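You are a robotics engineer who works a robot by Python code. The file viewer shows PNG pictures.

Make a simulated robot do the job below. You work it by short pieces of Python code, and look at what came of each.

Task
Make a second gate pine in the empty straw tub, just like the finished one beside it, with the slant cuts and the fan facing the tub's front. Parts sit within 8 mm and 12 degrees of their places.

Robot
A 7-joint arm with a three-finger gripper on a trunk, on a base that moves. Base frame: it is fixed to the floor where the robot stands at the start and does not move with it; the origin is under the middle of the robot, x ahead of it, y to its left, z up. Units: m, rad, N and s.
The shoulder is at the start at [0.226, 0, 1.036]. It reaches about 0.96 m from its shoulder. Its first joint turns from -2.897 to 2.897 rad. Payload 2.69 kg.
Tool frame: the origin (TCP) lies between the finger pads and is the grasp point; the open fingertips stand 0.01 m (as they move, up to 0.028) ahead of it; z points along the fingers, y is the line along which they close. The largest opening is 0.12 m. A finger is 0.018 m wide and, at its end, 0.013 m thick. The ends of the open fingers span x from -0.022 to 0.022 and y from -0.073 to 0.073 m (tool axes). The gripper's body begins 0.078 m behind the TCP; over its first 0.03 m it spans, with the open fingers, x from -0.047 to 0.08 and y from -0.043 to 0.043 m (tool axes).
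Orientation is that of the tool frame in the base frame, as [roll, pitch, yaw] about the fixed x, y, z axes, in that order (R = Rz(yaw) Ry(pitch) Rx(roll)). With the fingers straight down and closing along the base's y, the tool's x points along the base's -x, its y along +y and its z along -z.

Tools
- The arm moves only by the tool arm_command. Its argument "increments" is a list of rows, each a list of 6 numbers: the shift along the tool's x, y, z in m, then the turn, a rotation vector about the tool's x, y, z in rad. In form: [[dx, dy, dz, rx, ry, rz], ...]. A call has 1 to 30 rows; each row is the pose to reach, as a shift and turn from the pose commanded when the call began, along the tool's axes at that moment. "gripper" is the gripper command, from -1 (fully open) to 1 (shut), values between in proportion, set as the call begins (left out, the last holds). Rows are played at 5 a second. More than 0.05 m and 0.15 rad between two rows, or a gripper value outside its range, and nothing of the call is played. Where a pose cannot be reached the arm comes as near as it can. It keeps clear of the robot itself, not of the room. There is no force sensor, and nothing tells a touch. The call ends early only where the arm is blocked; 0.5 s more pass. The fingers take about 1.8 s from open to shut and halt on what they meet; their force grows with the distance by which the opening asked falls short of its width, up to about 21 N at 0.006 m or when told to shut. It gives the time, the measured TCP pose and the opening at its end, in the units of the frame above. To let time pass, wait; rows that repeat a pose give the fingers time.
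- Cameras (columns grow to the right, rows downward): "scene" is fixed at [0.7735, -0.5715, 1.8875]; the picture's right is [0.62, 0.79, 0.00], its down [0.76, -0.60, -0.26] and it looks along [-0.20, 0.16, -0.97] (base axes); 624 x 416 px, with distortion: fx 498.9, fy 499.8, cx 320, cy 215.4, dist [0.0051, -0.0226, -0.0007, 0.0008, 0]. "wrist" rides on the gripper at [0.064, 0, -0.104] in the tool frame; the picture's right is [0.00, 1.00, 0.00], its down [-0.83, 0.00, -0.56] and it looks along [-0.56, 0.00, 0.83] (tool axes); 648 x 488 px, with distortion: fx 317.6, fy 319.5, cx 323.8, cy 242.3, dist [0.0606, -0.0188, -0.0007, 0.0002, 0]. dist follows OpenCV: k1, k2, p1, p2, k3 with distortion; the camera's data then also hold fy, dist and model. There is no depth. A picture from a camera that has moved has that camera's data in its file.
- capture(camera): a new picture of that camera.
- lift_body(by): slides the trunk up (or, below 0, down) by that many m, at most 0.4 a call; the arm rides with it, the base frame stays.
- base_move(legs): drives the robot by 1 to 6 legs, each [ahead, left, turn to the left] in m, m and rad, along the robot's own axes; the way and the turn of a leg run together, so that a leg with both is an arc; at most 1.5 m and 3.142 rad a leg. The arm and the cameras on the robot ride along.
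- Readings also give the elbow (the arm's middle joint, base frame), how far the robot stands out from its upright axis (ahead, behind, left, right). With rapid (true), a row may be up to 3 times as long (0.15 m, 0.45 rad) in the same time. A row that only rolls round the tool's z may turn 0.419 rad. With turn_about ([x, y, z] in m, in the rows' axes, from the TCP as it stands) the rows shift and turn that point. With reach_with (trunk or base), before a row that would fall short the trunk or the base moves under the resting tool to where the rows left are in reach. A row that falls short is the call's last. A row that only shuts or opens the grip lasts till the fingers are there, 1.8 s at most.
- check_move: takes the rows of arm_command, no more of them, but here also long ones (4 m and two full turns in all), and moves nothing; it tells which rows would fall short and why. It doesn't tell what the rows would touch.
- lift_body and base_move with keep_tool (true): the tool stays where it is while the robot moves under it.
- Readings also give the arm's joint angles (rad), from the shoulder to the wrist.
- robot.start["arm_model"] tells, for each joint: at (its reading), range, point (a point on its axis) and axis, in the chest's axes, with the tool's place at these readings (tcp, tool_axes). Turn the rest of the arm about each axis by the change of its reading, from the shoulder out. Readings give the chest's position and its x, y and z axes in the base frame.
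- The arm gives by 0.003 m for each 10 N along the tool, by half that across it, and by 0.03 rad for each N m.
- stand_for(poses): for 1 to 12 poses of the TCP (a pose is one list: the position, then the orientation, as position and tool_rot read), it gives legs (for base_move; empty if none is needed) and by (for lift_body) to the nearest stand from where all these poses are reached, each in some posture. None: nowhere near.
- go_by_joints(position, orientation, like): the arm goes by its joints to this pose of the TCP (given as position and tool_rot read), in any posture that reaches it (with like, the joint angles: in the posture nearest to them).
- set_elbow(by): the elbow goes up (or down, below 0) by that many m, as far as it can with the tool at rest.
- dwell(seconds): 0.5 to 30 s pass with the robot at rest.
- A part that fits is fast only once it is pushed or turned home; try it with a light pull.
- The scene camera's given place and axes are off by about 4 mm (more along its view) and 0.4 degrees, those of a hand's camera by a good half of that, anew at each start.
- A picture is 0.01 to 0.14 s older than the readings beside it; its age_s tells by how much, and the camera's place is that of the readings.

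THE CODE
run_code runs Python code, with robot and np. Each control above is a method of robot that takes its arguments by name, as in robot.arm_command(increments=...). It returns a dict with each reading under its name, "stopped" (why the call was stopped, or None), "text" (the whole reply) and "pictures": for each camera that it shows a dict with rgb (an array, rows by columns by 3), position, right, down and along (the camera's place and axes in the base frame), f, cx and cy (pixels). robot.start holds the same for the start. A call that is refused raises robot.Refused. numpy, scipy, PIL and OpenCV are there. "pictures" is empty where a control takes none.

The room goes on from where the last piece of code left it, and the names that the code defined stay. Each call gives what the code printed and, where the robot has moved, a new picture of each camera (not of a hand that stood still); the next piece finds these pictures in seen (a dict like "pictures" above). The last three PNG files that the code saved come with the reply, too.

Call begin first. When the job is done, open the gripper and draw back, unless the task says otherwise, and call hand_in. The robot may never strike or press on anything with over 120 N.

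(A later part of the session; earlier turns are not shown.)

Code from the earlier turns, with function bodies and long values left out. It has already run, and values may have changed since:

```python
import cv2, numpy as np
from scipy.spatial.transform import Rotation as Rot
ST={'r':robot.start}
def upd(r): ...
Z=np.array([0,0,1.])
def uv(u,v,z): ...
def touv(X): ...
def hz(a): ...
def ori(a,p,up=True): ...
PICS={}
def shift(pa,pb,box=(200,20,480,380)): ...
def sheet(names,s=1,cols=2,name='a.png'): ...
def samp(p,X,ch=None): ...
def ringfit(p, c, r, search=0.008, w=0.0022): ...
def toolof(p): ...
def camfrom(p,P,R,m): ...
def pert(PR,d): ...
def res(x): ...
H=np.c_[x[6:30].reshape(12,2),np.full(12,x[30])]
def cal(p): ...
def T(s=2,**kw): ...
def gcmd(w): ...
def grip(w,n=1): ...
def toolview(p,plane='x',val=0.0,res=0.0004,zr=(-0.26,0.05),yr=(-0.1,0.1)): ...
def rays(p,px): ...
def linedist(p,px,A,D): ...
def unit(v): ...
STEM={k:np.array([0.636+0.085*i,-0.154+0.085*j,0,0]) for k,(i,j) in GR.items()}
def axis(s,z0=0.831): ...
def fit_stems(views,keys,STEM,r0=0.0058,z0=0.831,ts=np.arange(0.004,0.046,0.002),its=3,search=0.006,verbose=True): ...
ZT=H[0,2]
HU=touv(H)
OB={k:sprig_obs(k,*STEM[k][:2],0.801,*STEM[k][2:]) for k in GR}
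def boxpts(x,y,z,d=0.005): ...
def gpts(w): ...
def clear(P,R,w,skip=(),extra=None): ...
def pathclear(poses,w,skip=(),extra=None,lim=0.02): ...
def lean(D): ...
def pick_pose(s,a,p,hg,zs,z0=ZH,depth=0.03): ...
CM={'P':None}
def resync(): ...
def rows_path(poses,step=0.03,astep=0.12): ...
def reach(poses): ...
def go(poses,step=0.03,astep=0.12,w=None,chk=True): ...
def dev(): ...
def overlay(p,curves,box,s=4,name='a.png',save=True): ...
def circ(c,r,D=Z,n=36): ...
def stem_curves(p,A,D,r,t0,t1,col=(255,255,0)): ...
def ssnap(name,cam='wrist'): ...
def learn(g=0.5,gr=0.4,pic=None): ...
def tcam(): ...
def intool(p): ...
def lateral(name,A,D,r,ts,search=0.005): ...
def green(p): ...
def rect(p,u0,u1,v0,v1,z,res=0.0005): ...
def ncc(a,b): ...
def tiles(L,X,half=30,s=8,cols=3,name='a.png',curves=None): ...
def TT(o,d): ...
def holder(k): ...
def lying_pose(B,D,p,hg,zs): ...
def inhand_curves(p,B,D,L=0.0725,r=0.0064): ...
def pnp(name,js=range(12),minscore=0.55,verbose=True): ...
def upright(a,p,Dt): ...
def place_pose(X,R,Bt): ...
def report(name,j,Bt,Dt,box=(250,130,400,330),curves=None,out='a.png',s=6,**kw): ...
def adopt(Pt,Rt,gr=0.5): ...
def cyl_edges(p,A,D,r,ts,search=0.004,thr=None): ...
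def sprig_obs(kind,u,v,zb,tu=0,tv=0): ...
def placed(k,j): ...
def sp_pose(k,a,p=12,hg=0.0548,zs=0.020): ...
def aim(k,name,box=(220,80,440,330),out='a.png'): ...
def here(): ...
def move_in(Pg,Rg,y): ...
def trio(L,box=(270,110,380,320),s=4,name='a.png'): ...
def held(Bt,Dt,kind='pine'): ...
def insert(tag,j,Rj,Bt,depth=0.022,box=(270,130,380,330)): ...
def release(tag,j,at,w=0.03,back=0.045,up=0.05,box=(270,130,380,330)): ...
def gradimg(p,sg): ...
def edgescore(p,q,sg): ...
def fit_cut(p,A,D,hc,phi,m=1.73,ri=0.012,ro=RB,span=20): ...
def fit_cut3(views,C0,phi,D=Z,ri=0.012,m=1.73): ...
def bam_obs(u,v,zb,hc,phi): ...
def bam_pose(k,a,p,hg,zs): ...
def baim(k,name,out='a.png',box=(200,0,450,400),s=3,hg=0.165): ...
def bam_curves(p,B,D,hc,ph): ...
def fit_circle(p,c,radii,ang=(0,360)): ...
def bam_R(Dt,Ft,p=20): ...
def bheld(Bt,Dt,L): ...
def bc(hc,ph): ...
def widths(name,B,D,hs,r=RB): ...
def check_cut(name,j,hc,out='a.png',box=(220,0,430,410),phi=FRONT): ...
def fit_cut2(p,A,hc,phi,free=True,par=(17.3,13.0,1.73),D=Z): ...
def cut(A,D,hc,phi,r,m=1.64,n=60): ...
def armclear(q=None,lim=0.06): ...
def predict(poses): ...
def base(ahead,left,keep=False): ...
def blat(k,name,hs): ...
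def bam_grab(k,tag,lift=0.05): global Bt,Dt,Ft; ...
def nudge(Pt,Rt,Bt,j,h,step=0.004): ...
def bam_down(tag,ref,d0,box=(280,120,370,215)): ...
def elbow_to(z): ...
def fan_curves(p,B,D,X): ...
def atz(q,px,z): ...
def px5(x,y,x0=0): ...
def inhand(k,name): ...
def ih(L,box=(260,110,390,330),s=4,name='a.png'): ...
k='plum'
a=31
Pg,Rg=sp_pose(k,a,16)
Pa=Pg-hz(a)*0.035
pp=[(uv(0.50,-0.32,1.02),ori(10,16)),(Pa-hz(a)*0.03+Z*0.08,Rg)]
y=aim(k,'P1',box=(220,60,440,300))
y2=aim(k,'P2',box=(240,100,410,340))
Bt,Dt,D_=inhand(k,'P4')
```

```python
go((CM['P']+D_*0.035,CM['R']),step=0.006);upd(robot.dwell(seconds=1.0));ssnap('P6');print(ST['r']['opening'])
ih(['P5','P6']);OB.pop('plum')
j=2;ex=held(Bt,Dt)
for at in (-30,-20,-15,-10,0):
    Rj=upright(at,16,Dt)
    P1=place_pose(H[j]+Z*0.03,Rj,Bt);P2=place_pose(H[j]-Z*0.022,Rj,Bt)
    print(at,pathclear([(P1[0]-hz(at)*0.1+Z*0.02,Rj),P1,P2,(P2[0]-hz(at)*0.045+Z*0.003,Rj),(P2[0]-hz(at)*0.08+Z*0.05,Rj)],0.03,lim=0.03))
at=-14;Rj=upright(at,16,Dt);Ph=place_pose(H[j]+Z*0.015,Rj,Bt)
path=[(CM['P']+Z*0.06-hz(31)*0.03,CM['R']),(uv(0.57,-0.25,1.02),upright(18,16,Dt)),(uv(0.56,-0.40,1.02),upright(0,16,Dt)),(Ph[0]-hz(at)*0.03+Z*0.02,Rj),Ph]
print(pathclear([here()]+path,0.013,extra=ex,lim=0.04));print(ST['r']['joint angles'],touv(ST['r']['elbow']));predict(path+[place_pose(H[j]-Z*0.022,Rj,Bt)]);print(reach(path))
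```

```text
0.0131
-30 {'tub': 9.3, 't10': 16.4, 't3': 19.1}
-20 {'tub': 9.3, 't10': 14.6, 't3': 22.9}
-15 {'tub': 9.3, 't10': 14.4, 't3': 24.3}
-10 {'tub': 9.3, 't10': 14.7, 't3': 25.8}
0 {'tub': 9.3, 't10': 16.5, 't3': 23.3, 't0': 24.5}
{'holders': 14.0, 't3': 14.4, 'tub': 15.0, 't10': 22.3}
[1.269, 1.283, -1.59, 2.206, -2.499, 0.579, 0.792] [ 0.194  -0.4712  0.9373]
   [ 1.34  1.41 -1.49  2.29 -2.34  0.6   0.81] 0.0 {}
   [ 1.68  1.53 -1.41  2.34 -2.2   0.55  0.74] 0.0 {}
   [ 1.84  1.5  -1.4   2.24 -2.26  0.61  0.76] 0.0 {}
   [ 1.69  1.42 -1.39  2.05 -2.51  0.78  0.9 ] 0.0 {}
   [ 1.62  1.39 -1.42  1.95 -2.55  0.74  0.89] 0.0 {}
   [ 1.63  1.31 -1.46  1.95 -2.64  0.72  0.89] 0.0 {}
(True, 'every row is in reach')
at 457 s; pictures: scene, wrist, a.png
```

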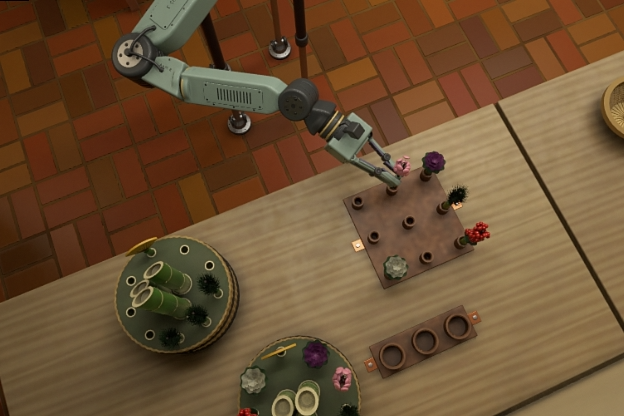

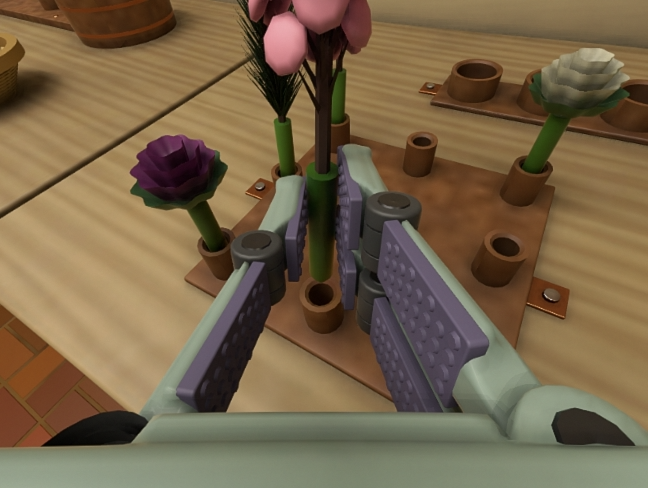

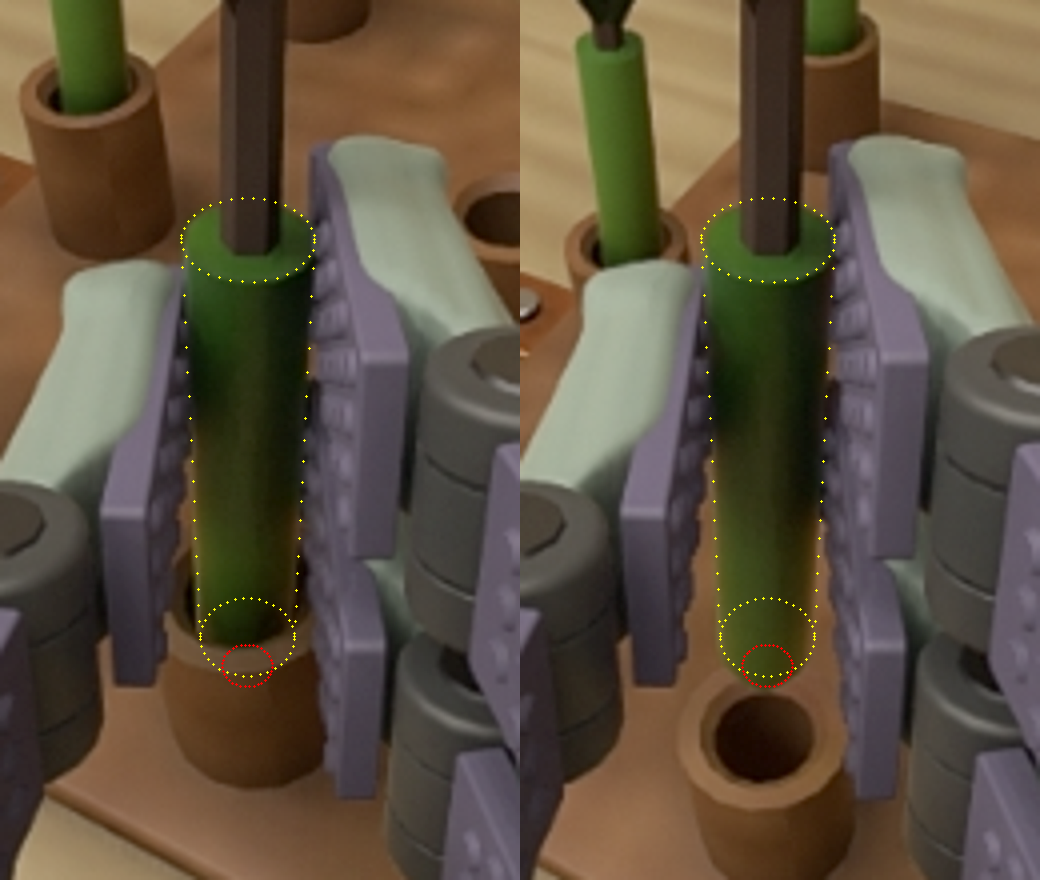

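```python
for kk in ('t9','t10','t11','t0'): print(kk,np.round(OB[kk],3))
def headpose(X,a,p,up=True,zs=0.012,roll=0):
    R=ori(a,p,up)
    if roll: R=Rot.from_rotvec(R[:,2]*np.radians(roll)).as_matrix()@R
    return X-R[:,2]*zs,R
OBs=dict(OB)
def scan(j,with_,w=0.064,depth=0.028):
    global OB
    OB=dict(OBs)
    for kk,jj in with_: OB['t%d'%jj]=sprig_obs(kk,HU[jj,0],HU[jj,1],ZT-0.04)
    for kk in ('purple','white','C','berry','holders','bholders','table'):OB.pop(kk)
    X=H[j]+Z*(0.0905-depth);res=[]
    for up in (True,False):
        for p in (10,20,30,40,50,60,70,80,90):
            best=None
            for a in range(-90,120,10):
                P,R=headpose(X,a,p,up);c=clear(P,R,w);kk=min(c,key=c.get)
                if best is None or c[kk]>best[0]:best=(c[kk],a,kk)
            res.append((up,p,round(best[0]*1000,1),best[1],best[2]))
    OB=dict(OBs);return res
for j_,w_ in ((1,[]),(1,[('plum',2)]),(8,[]),(8,[('berry',7),('C',6)])):
    print(j_,w_);print(scan(j_,w_))
```

```text
t9 [[ 0.717 -0.569  0.018  0.87   1.163]]
t10 [[ 0.672 -0.554  0.018  0.87   1.113]]
t11 [[ 0.679 -0.596  0.018  0.87   1.063]]
t0 [[ 0.59  -0.588  0.006  0.871  0.944]
 [ 0.59  -0.588  0.018  0.944  0.953]
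 [ 0.59  -0.588  0.034  0.953  0.986]]
1 []
[(True, 10, np.float64(5.5), -80, 't10'), (True, 20, np.float64(2.9), -80, 't0'), (True, 30, np.float64(0.7), -90, 't10'), (True, 40, np.float64(0.9), -90, 't10'), (True, 50, np.float64(1.4), -90, 't10'), (True, 60, np.float64(2.2), -90, 't10'), (True, 70, np.float64(3.4), -90, 't10'), (True, 80, np.float64(1.0), -90, 't10'), (True, 90, np.float64(1.2), -90, 't10'), (False, 10, np.float64(3.4), -80, 't10'), (False, 20, np.float64(0.9), -80, 't10'), (False, 30, np.float64(-0.4), -70, 't0'), (False, 40, np.float64(3.7), 60, 't10'), (False, 50, np.float64(3.7), 60, 't10'), (False, 60, np.float64(2.5), 40, 't10'), (False, 70, np.float64(3.8), 40, 't10'), (False, 80, np.float64(1.7), 50, 't10'), (False, 90, np.float64(1.2), 90, 't10')]
1 [('plum', 2)]
[(True, 10, np.float64(-7.9), -60, 't2'), (True, 20, np.float64(-4.0), 80, 't10'), (True, 30, np.float64(-2.7), 70, 't0'), (True, 40, np.float64(-2.0), 70, 't10'), (True, 50, np.float64(-1.4), 60, 't0'), (True, 60, np.float64(-2.1), 70, 't10'), (True, 70, np.float64(-2.1), 70, 't10'), (True, 80, np.float64(-2.1), 70, 't10'), (True, 90, np.float64(1.2), -90, 't10'), (False, 10, np.float64(-7.9), -60, 't2'), (False, 20, np.float64(-4.2), 70, 't0'), (False, 30, np.float64(-0.5), 60, 't0'), (False, 40, np.float64(3.7), 60, 't10'), (False, 50, np.float64(3.7), 60, 't10'), (False, 60, np.float64(2.5), 40, 't10'), (False, 70, np.float64(3.8), 40, 't10'), (False, 80, np.float64(1.7), 50, 't10'), (False, 90, np.float64(1.2), 90, 't10')]
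8 []
[(True, 10, np.float64(2.4), 90, 't0'), (True, 20, np.float64(1.6), 90, 't0'), (True, 30, np.float64(1.3), 90, 't0'), (True, 40, np.float64(3.0), -50, 't11'), (True, 50, np.float64(3.4), -40, 't11'), (True, 60, np.float64(3.4), -40, 't11'), (True, 70, np.float64(5.0), -20, 't11'), (True, 80, np.float64(6.4), -20, 't11'), (True, 90, np.float64(1.8), -70, 't11'), (False, 10, np.float64(4.1), 100, 't11'), (False, 20, np.float64(3.4), 100, 't11'), (False, 30, np.float64(0.8), 100, 't0'), (False, 40, np.float64(0.7), 110, 't11'), (False, 50, np.float64(1.1), 110, 't11'), (False, 60, np.float64(1.7), 110, 't11'), (False, 70, np.float64(2.7), 110, 't11'), (False, 80, np.float64(4.0), 110, 't11'), (False, 90, np.float64(1.8), 110, 't11')]
8 [('berry', 7), ('C', 6)]
[(True, 10, np.float64(-8.2), 80, 't7'), (True, 20, np.float64(-4.0), -50, 't0'), (True, 30, np.float64(-0.5), -40, 't0'), (True, 40, np.float64(3.0), -50, 't11'), (True, 50, np.float64(3.4), -40, 't11'), (True, 60, np.float64(3.4), -40, 't11'), (True, 70, np.float64(5.0), -20, 't11'), (True, 80, np.float64(6.4), -20, 't11'), (True, 90, np.float64(1.8), -70, 't11'), (False, 10, np.float64(-8.2), 80, 't7'), (False, 20, np.float64(-4.0), -60, 't0'), (False, 30, np.float64(-3.3), -60, 't11'), (False, 40, np.float64(-1.1), -50, 't11'), (False, 50, np.float64(-1.9), -50, 't11'), (False, 60, np.float64(-1.9), -40, 't11'), (False, 70, np.float64(-1.7), -30, 't11'), (False, 80, np.float64(-1.9), -50, 't11'), (False, 90, np.float64(1.8), 110, 't11')]
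at 457 s; pictures: none, as the robot has not moved
```

```python
OB=dict(OBs);j=2
go(path[:1],step=0.012,astep=0.05)
go(path[1:3],step=0.018,astep=0.06);ssnap('P7');print(dev(),ST['r']['opening'],armclear());learn(pic='P7')
go(path[3:4],step=0.015,astep=0.06);go(Ph,step=0.008);ssnap('P8');print(dev(),armclear())
Pt,Rt=report('P8',j,Bt,Dt,s=5)
```

```text
('dev mm', array([-1.3647, -0.6669,  3.1   ]), array([ 0.001 ,  0.0022, -0.0027]), [1.847, 1.587, -1.36, 2.234, -2.192, 0.599, 0.791]) 0.0131 {}
('dev mm', array([ 1.2976, -0.0153,  1.2698]), array([ 0.0003, -0.0021, -0.0054]), [1.613, 1.48, -1.393, 1.948, -2.489, 0.75, 0.923]) {}
pnp [2, 7, 8] d [ 0.649  -0.3224 -0.1543] [-0.0006 -0.0011  0.0008] rms px 0.016188199638172675
tip-hole mm [ 1.6609  0.8062 16.5229] tilt [-0.0027 -0.0009]
at 468 s; pictures: scene, wrist, a.png
```

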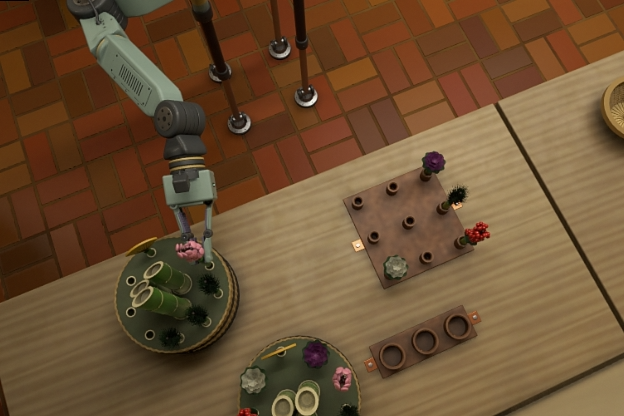

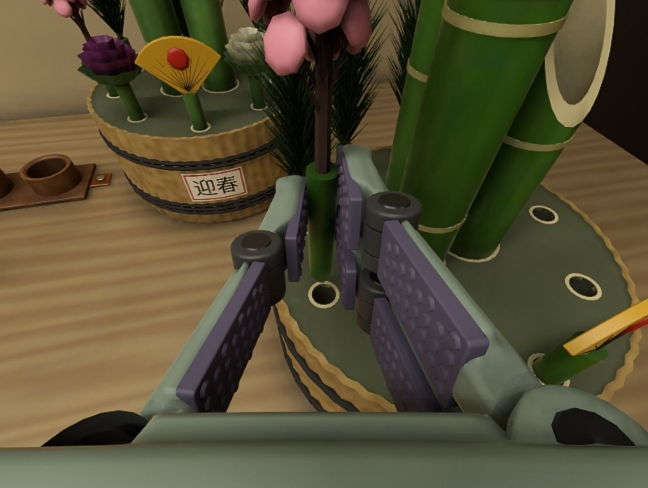

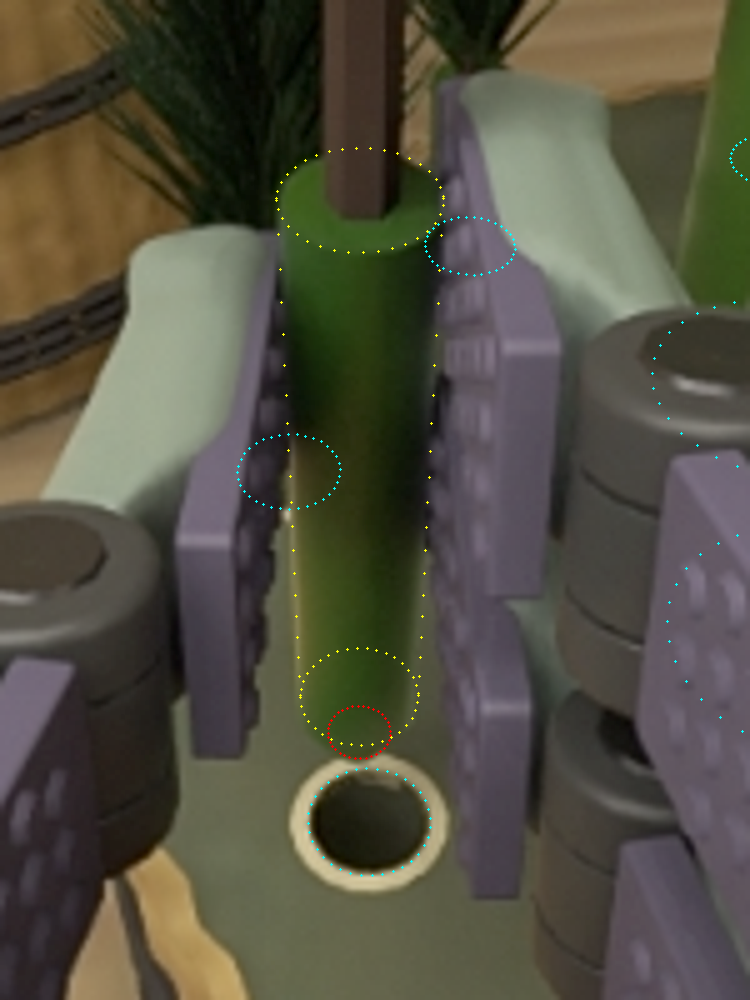

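```python
insert('P',j,Rj,Bt);ih(['P8','Pi1','Pi2'])
```

```text
('dev mm', array([-2.3798, -0.5866, -0.2302]), array([ 0.0005, -0.0033,  0.0055]), [1.632, 1.393, -1.449, 1.957, -2.581, 0.716, 0.92]) 0.0131
at 472 s; pictures: scene, wrist, a.png
```

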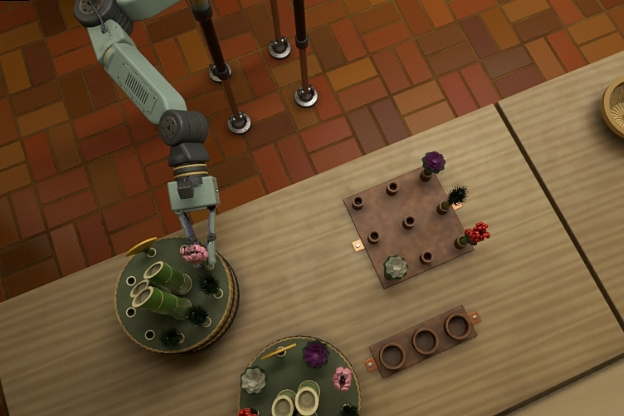

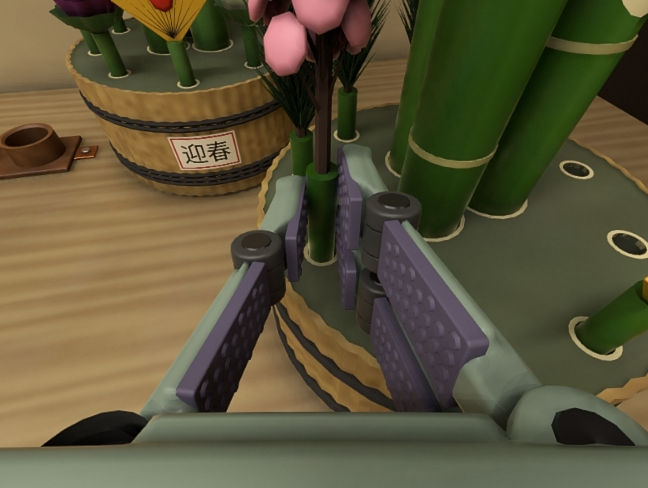

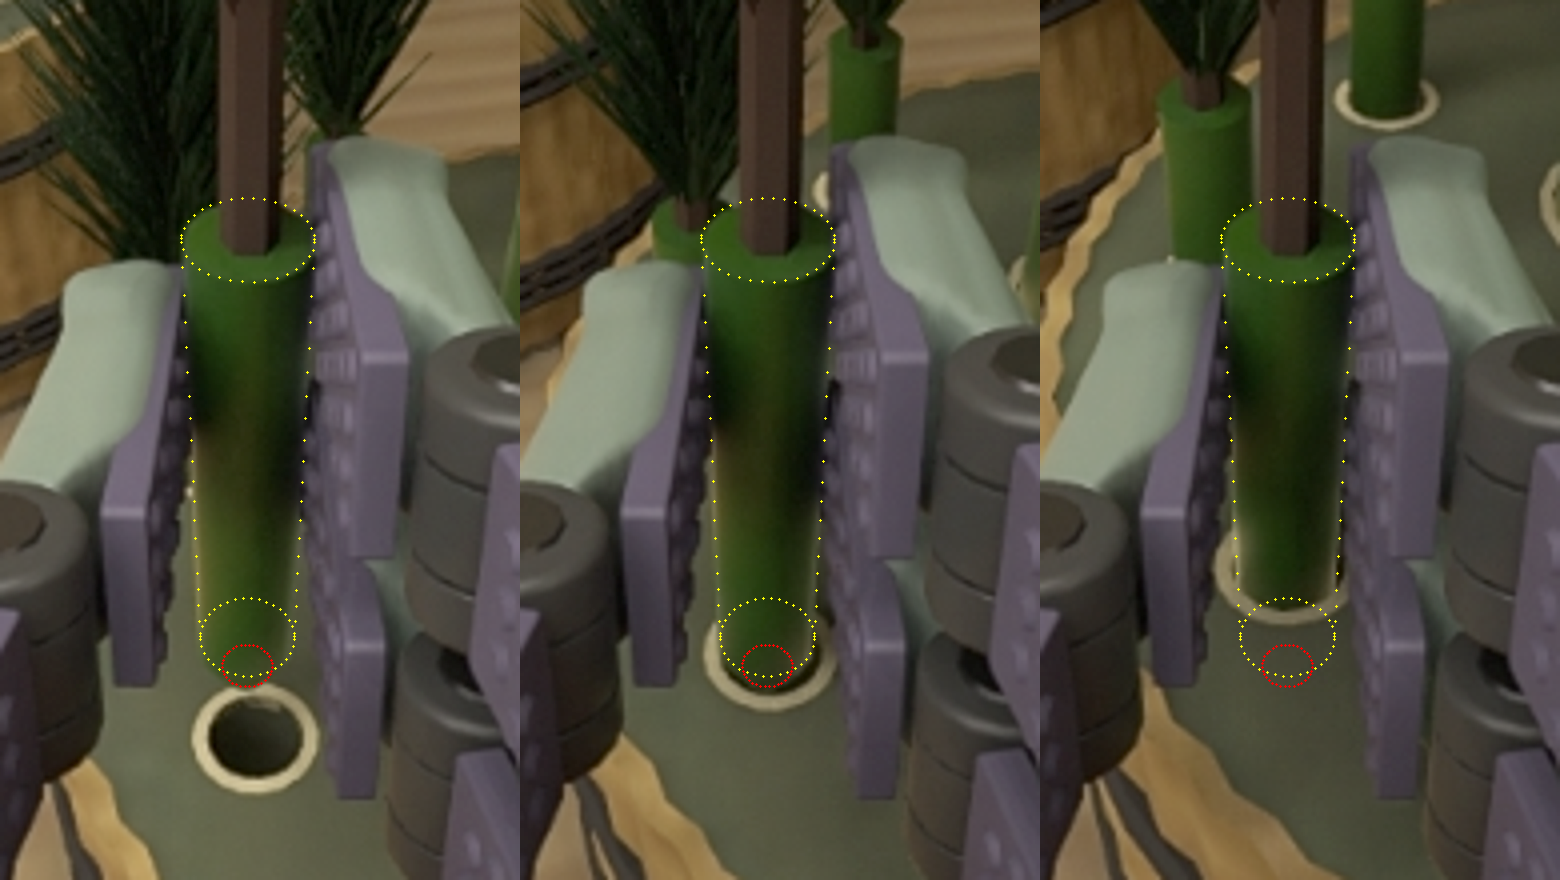

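```python
release('P',j,at);placed('plum',2)
S2,dv=fit_stems(['P0','P1','P2','P5','P6','D1','D2','D5'],['purple','C','berry','white'],STEM,r0=0.0063)
```

```text
pnp [0, 2, 7] d [0.8395 0.5824 0.6806] [-0.0017 -0.0032  0.0015] rms px 0.03637707511229108
r 0.005807675402872682 rms 0.0003694060483468393
purple [0.6363 0.0207 0.0703 0.0962] [0.0008 0.0014 0.0261 0.0452] [('P1', 38), ('P2', 36), ('P5', 36), ('P6', 24)]
C [ 0.7192  0.0154  0.085  -0.0315] [0.0006 0.0006 0.0059 0.0073] [('P1', 20), ('P2', 14), ('P5', 28), ('P6', 22), ('D1', 40), ('D2', 14), ('D5', 18)]
berry [ 0.806   0.0174  0.0595 -0.0424] [0.0009 0.0007 0.0094 0.0102] [('P0', 10), ('P1', 12), ('P5', 14), ('P6', 28), ('D1', 40), ('D2', 34), ('D5', 36)]
white [ 0.7965 -0.1527  0.0914 -0.0061] [0.0012 0.0003 0.0273 0.0038] [('P0', 12), ('P1', 38), ('P2', 40), ('P5', 40), ('P6', 26), ('D1', 34), ('D2', 24), ('D5', 20)]
at 475 s; pictures: scene, wrist, a.png, b.png
```

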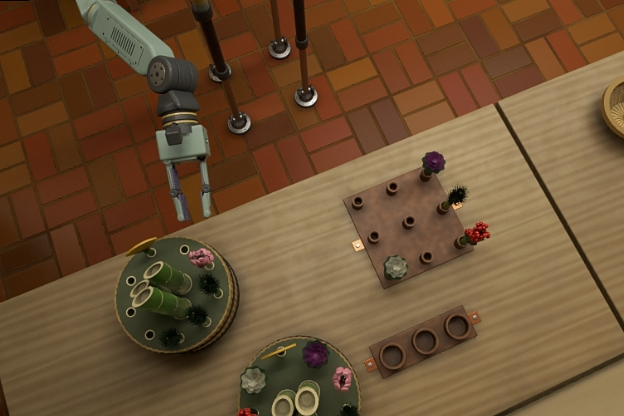

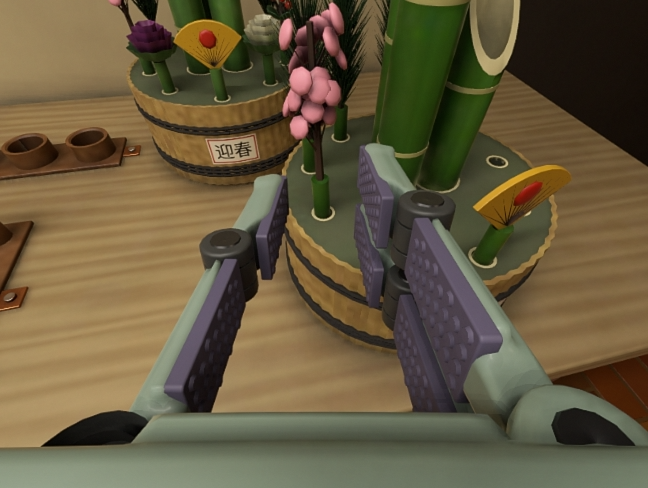

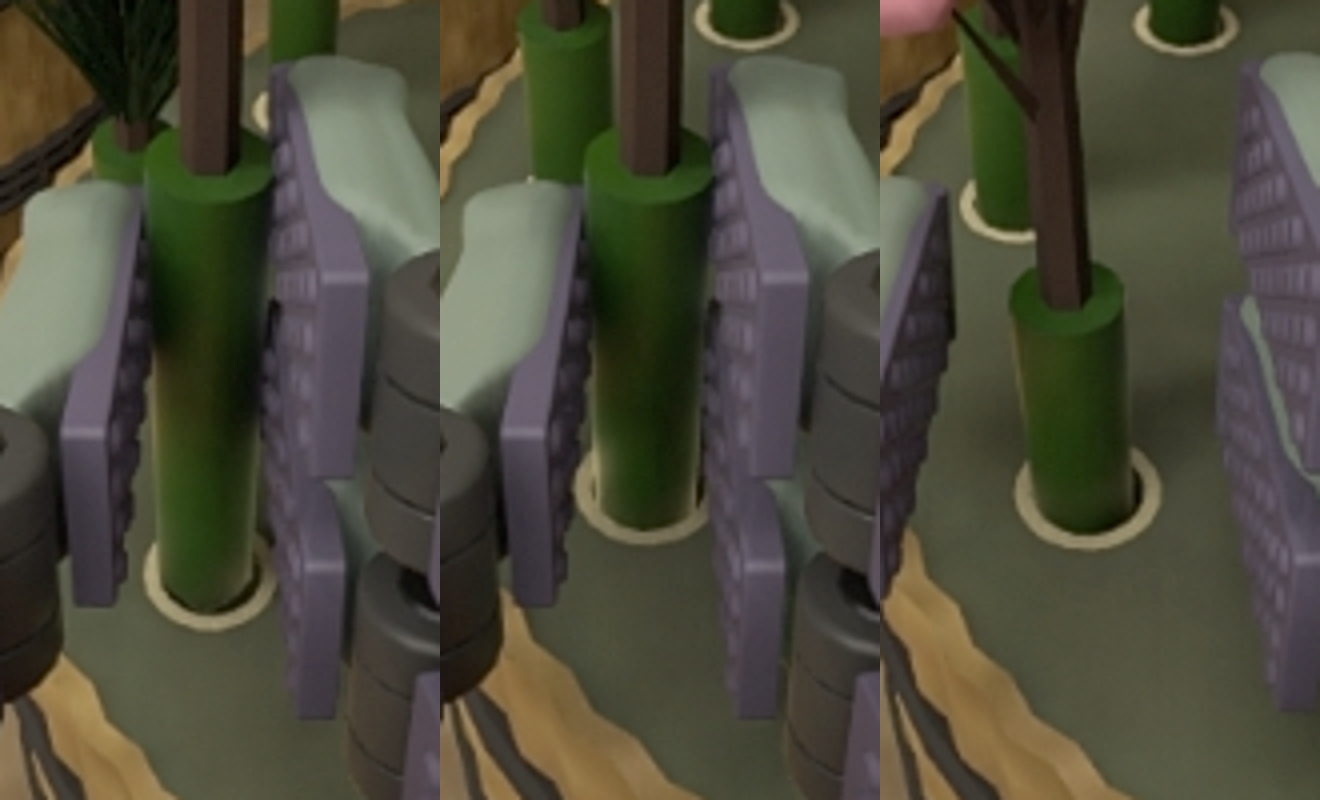

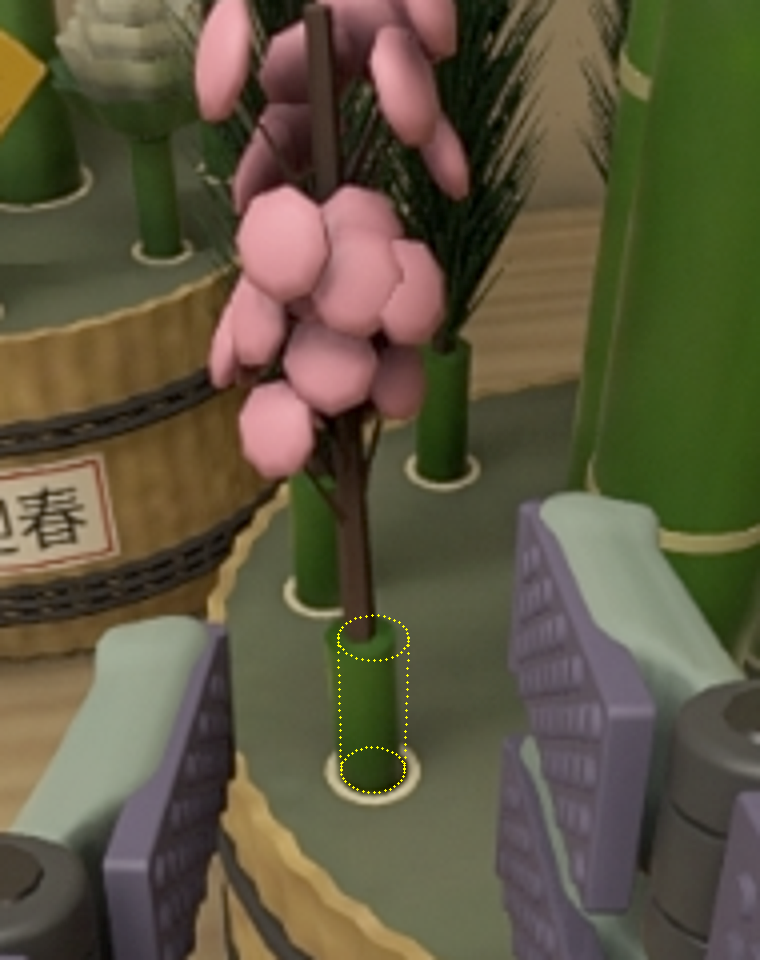

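```python
k='C';STEM['C']=np.array([0.7203,0.016,0.075,-0.042])
for a in (45,50,55,60,70):
    Pg,Rg=sp_pose(k,a,16);Pa=Pg-hz(a)*0.035
    pp=[(uv(0.56,-0.30,1.04),ori(15,16)),(Pa-hz(a)*0.03+Z*0.08,Rg),(Pa,Rg),(Pg,Rg)]
    print(a,pathclear([here()]+pp,0.03,skip=(k,),lim=0.04));predict(pp);print(reach(pp))
j=6
Bt0=np.array([-0.053,0.0006,0.0346]);Dt0=unit(np.array([0.9622,0,-0.2723]))
for at in (15,25,35,45,55,65,75):
    Rj=upright(at,16,Dt0)
    P1=place_pose(H[j]+Z*0.03,Rj,Bt0);P2=place_pose(H[j]-Z*0.022,Rj,Bt0)
    print(at,pathclear([(P1[0]-hz(at)*0.1+Z*0.02,Rj),P1,P2,(P2[0]-hz(at)*0.045+Z*0.003,Rj),(P2[0]-hz(at)*0.08+Z*0.05,Rj)],0.03,lim=0.03))
```

```text
45 {'purple': 0.6, 'holders': 2.4, 'table': 33.8}
   [ 1.78  1.68 -1.33  2.27 -1.93  0.47  0.63] 0.0001 {}
   [ 1.11  1.62 -1.58  1.96 -1.71  0.28  0.28] 0.0003 {}
   [ 1.03  1.44 -1.66  1.87 -1.93  0.26  0.31] 0.0 {}
   [ 0.93  1.43 -1.64  1.78 -1.95  0.27  0.33] 0.0 {}
(True, 'every row is in reach')
50 {'holders': 2.4, 'purple': 5.9, 'table': 33.8}
   [ 1.78  1.68 -1.33  2.27 -1.93  0.47  0.63] 0.0001 {}
   [ 1.1   1.44 -1.46  1.88 -1.41  0.45 -0.17] 0.0002 {}
   [ 1.03  1.33 -1.57  1.8  -1.48  0.37 -0.25] 0.0 {}
   [ 0.93  1.35 -1.57  1.72 -1.51  0.35 -0.21] 0.0 {'holders': 59}
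(True, 'every row is in reach')
55 {'holders': 2.5, 'purple': 10.9, 'table': 33.7}
   [ 1.78  1.68 -1.33  2.27 -1.93  0.47  0.63] 0.0001 {}
   [ 1.06  1.34 -1.37  1.79 -1.26  0.6  -0.42] 0.0001 {}
   [ 1.    1.22 -1.45  1.72 -1.32  0.54 -0.53] 0.0 {}
   [ 0.91  1.24 -1.45  1.65 -1.33  0.51 -0.5 ] 0.0 {'holders': 53}
(True, 'every row is in reach')
60 {'holders': 2.5, 'purple': 15.2, 'table': 33.7}
   [ 1.78  1.68 -1.33  2.27 -1.93  0.47  0.63] 0.0001 {}
   [ 1.01  1.27 -1.29  1.69 -1.15  0.74 -0.6 ] 0.0001 {}
   [ 0.96  1.15 -1.36  1.62 -1.2   0.68 -0.71] 0.0 {}
   [ 0.87  1.17 -1.36  1.57 -1.22  0.64 -0.69] 0.0 {'holders': 49, 'table': 60}
(True, 'every row is in reach')
70 {'holders': 2.5, 'purple': 21.7, 'table': 33.8}
   [ 1.78  1.68 -1.33  2.27 -1.93  0.47  0.63] 0.0001 {}
   [ 0.89  1.23 -1.17  1.46 -1.    0.99 -0.86] 0.0001 {}
   [ 0.85  1.12 -1.23  1.41 -1.05  0.94 -0.97] 0.0 {'table': 49}
   [ 0.77  1.13 -1.23  1.38 -1.06  0.89 -0.95] 0.0 {'holders': 50, 'table': 48}
(True, 'every row is in reach')
15 {'t11': 4.1, 'tub': 9.6, 't5': 9.7, 't0': 11.2, 't9': 27.2}
25 {'tub': 9.6, 't11': 11.8, 't5': 14.3, 't9': 26.7}
35 {'tub': 9.6, 't11': 17.9, 't5': 19.2, 't9': 25.5}
45 {'tub': 9.6, 't5': 22.7, 't11': 25.1, 't9': 25.9}
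55 {'tub': 9.6, 't5': 25.5, 't11': 27.7, 't9': 27.9}
65 {'tub': 9.6, 't5': 22.3, 't11': 26.5}
75 {'tub': 9.6, 't5': 19.6, 't11': 25.8}
at 475 s; pictures: scene, wrist
```

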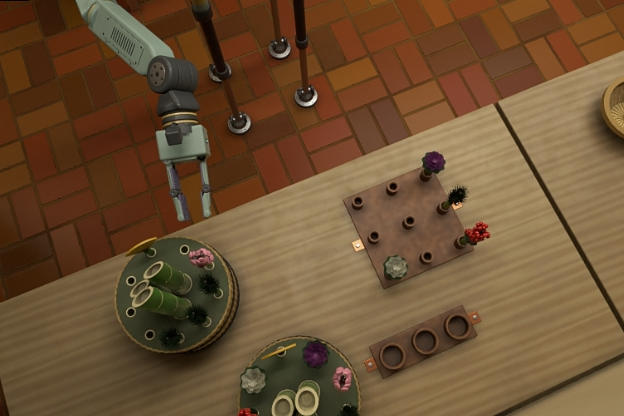

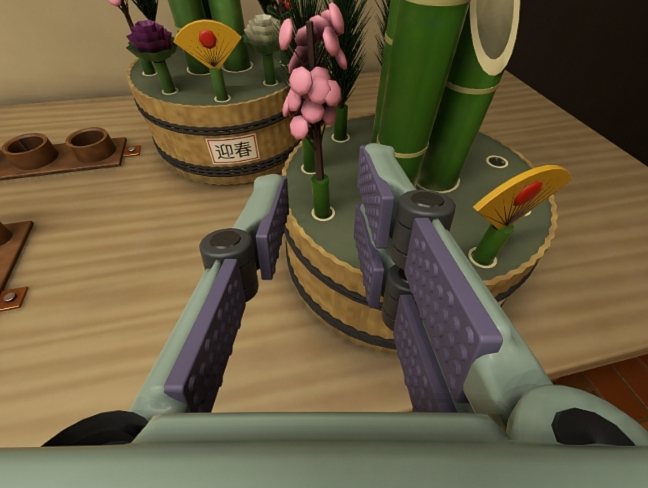

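```python
a=57;Pg,Rg=sp_pose(k,a,16);Pa=Pg-hz(a)*0.035
pp=[(uv(0.55,-0.42,1.03),ori(0,20)),(uv(0.58,-0.25,1.04),ori(28,22)),(Pa-hz(a)*0.03+Z*0.08,Rg)]
print(pathclear([here()]+pp,0.03,lim=0.04))
go(pp,step=0.03,astep=0.1);ssnap('C0');learn(pic='C0');print(dev(),armclear())
go((Pa+Z*0.003,Rg),step=0.015);ssnap('C1');print(dev(),armclear());learn(pic='C1');y=aim(k,'C1',box=(220,60,440,300));print(y)
```

```text
{'C': 28.9, 'purple': 29.7}
('dev mm', array([-3.0179,  0.7355, -0.5878]), array([-0.0012, -0.002 ,  0.0108]), [1.058, 1.326, -1.356, 1.761, -1.178, 0.642, -0.518]) {}
('dev mm', array([-2.2067,  0.0481,  0.1122]), array([ 0.0015, -0.0029,  0.0005]), [0.997, 1.216, -1.443, 1.695, -1.239, 0.569, -0.606]) {}
stem in tool [0.0072 0.0018 0.0563] [ 0.9616  0.0009 -0.2745] measured y (np.float64(2.13), np.float64(-0.007), 24)
0.002126446339320909
at 481 s; pictures: scene, wrist, a.png
```

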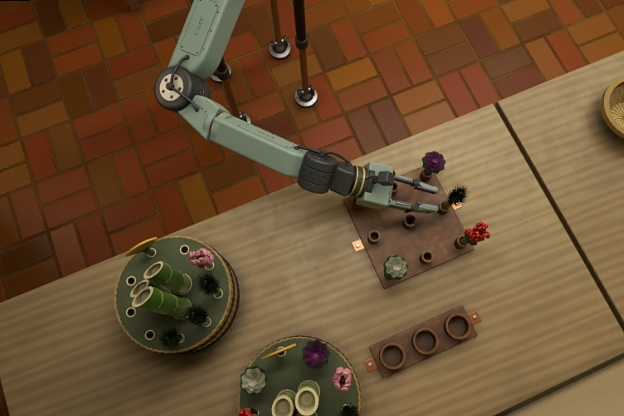

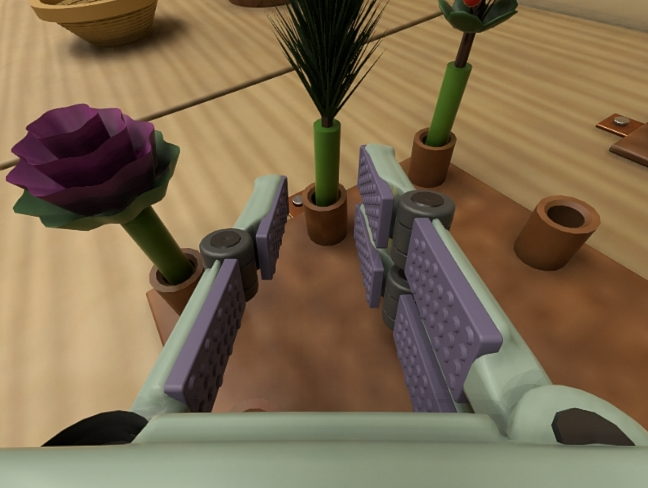

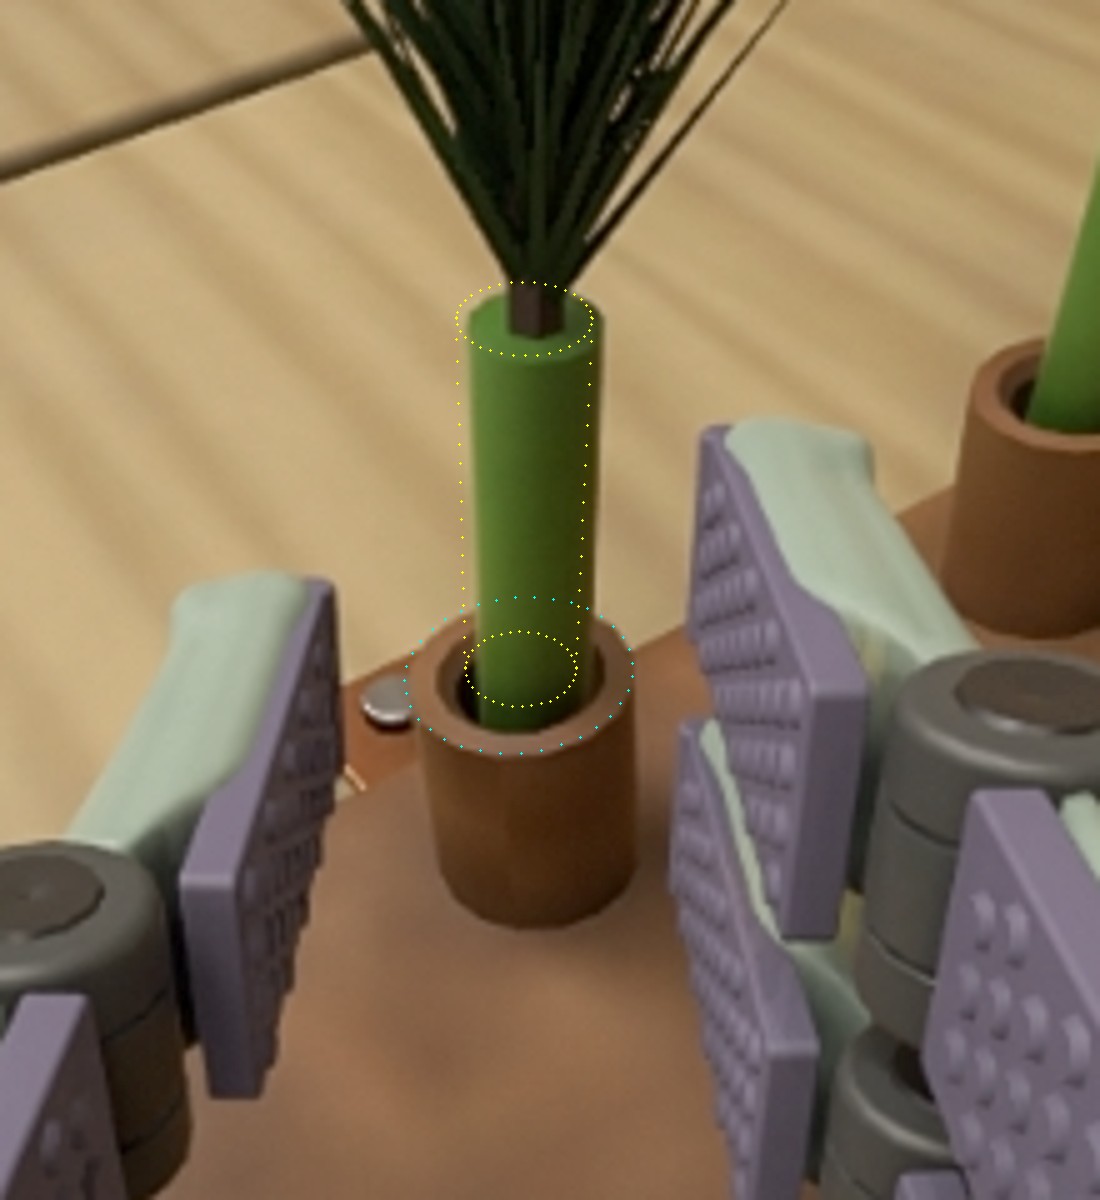

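```python
move_in(Pg,Rg,y);ssnap('C2');print(dev());y2=aim(k,'C2',box=(240,100,410,340));print(y2)
e=toolof(PICS['C2'])[0]-Pg;print(touv(e)*1000,e@hz(a))
```

```text
('dev mm', array([ 0.146 ,  1.101 , -0.6923]), array([ 0.0001, -0.0025,  0.0007]), [0.899, 1.227, -1.436, 1.616, -1.25, 0.541, -0.599])
stem in tool [-0.0003 -0.0007  0.0201] [ 0.9615  0.002  -0.2747] measured y (np.float64(-1.19), np.float64(-0.001), 14)
-0.0011876350723430996
[ 0.5469 -0.4333 -0.3437] -6.548004673202368e-05
at 483 s; pictures: scene, wrist, a.png
```

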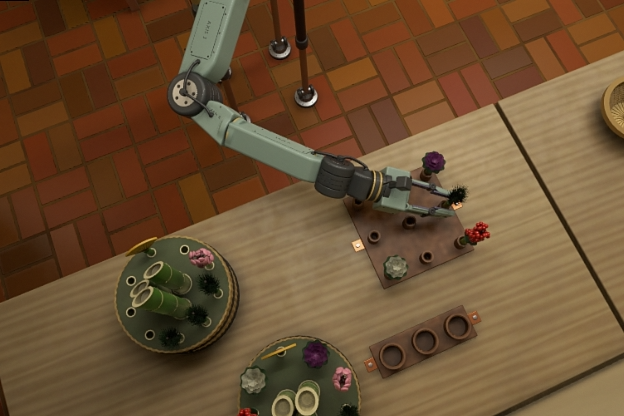

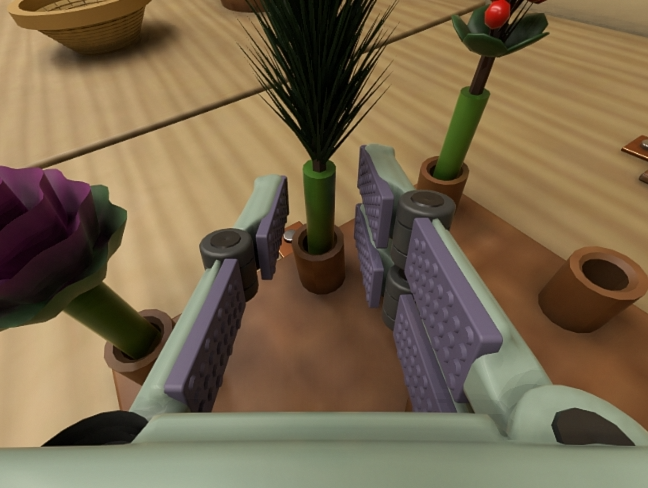

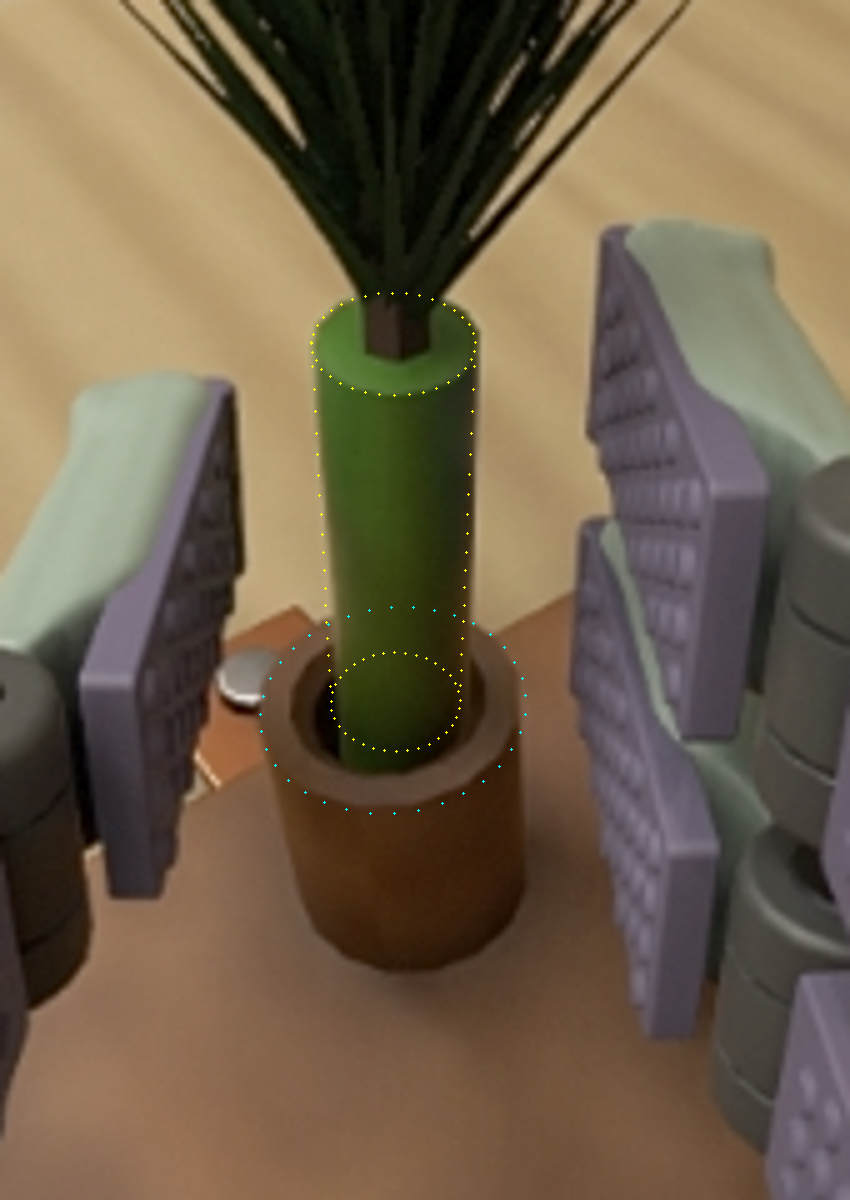

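```python
go((CM['P']+Rg[:,1]*y2,CM['R']));ssnap('C3')
grip(0.0);ssnap('C4');print(ST['r']['opening'],dev());print(touv(toolof(PICS['C4'])[0]-Pg)*1000)
Bt,Dt,D_=inhand(k,'C4');print(Bt,Dt)
go((CM['P']+D_*0.012,CM['R']),step=0.004);upd(robot.dwell(seconds=1.0));ssnap('C5');print(ST['r']['opening'])
ih(['C3','C4','C5'])
```

```text
0.0129 ('dev mm', array([-0.471 , -0.4925, -0.6938]), array([ 0.0001, -0.0025, -0.0013]), [0.901, 1.229, -1.438, 1.62, -1.251, 0.538, -0.595])
[-0.2849 -1.1497 -0.7239]
[-0.0517  0.0006  0.0359] [ 0.9615  0.     -0.2749]
0.0129
at 488 s; pictures: scene, wrist, a.png
```

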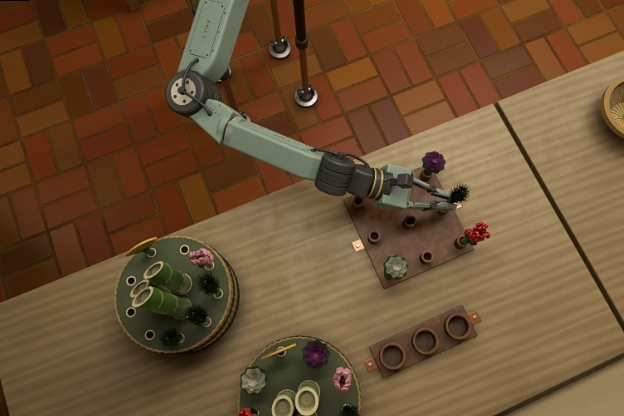

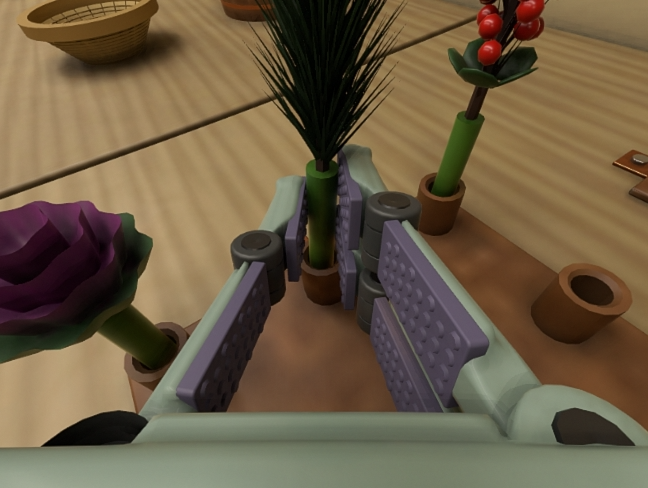

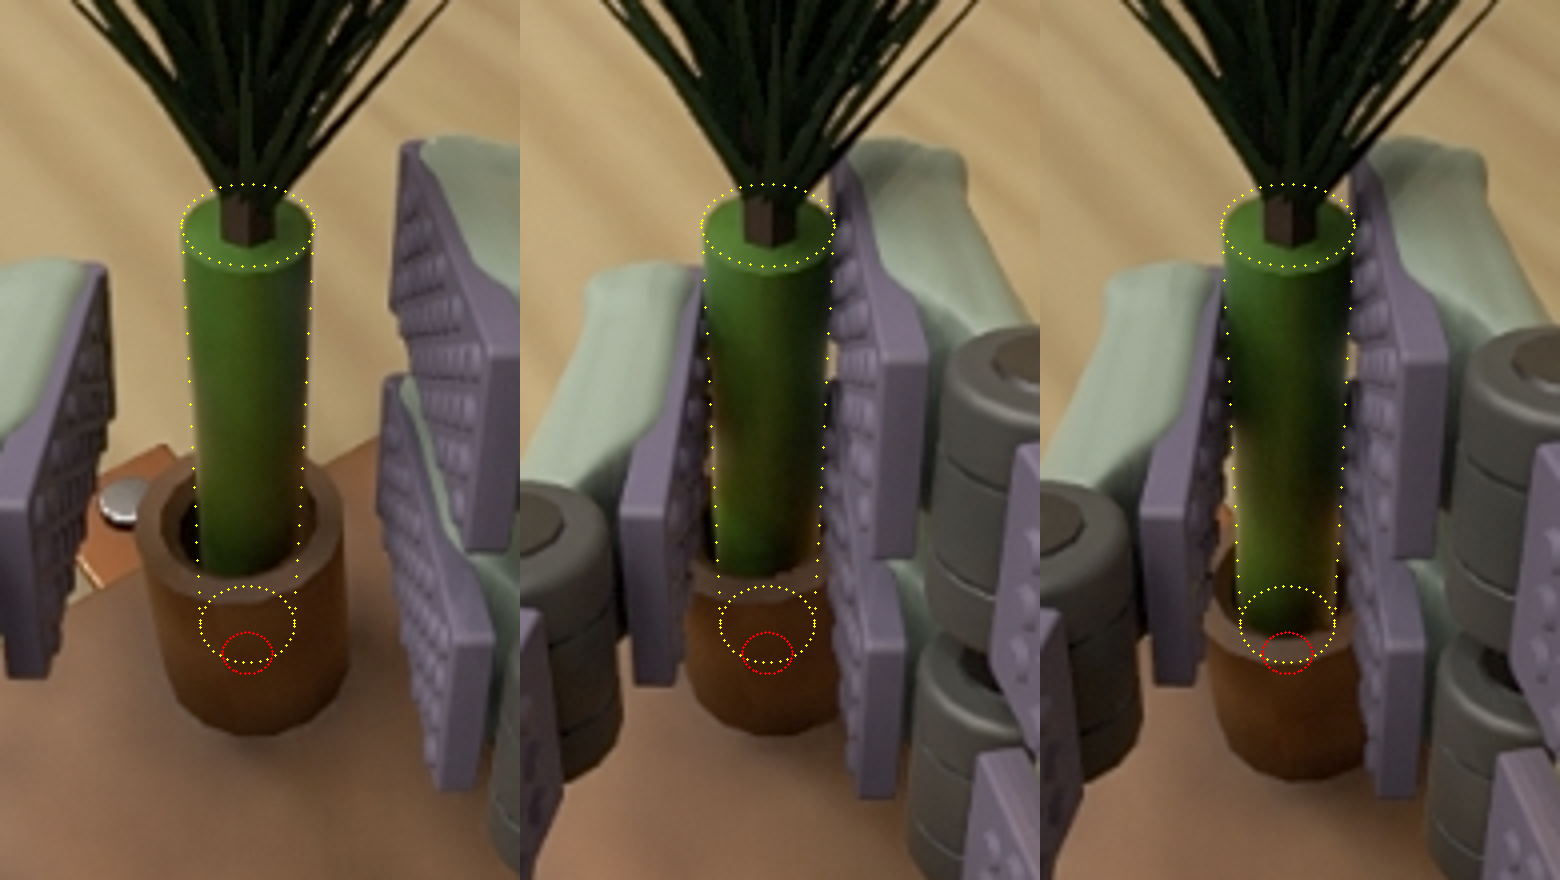

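```python
go((CM['P']+D_*0.035,CM['R']),step=0.006);upd(robot.dwell(seconds=1.0));ssnap('C6');print(ST['r']['opening'])
OB.pop('C');ex=held(Bt,Dt)
path=[(CM['P']+Z*0.06-hz(57)*0.03,CM['R']),(uv(0.60,-0.17,1.03),upright(40,16,Dt)),(uv(0.50,-0.30,1.05),upright(14,16,Dt))]
print(pathclear([here()]+path,0.013,extra=ex,lim=0.04));predict(path);print(reach(path))
ih(['C5','C6'])
```

```text
0.0129
{'holders': 17.0, 'purple': 25.4, 'berry': 36.5}
   [ 0.95  1.39 -1.33  1.68 -1.19  0.63 -0.46] 0.0 {}
   [ 1.47  1.57 -1.33  2.11 -1.39  0.48 -0.06] 0.0 {}
   [ 1.93  1.58 -1.22  2.42 -1.83  0.58  0.54] 0.0001 {}
(True, 'every row is in reach')
at 491 s; pictures: scene, wrist, a.png
```

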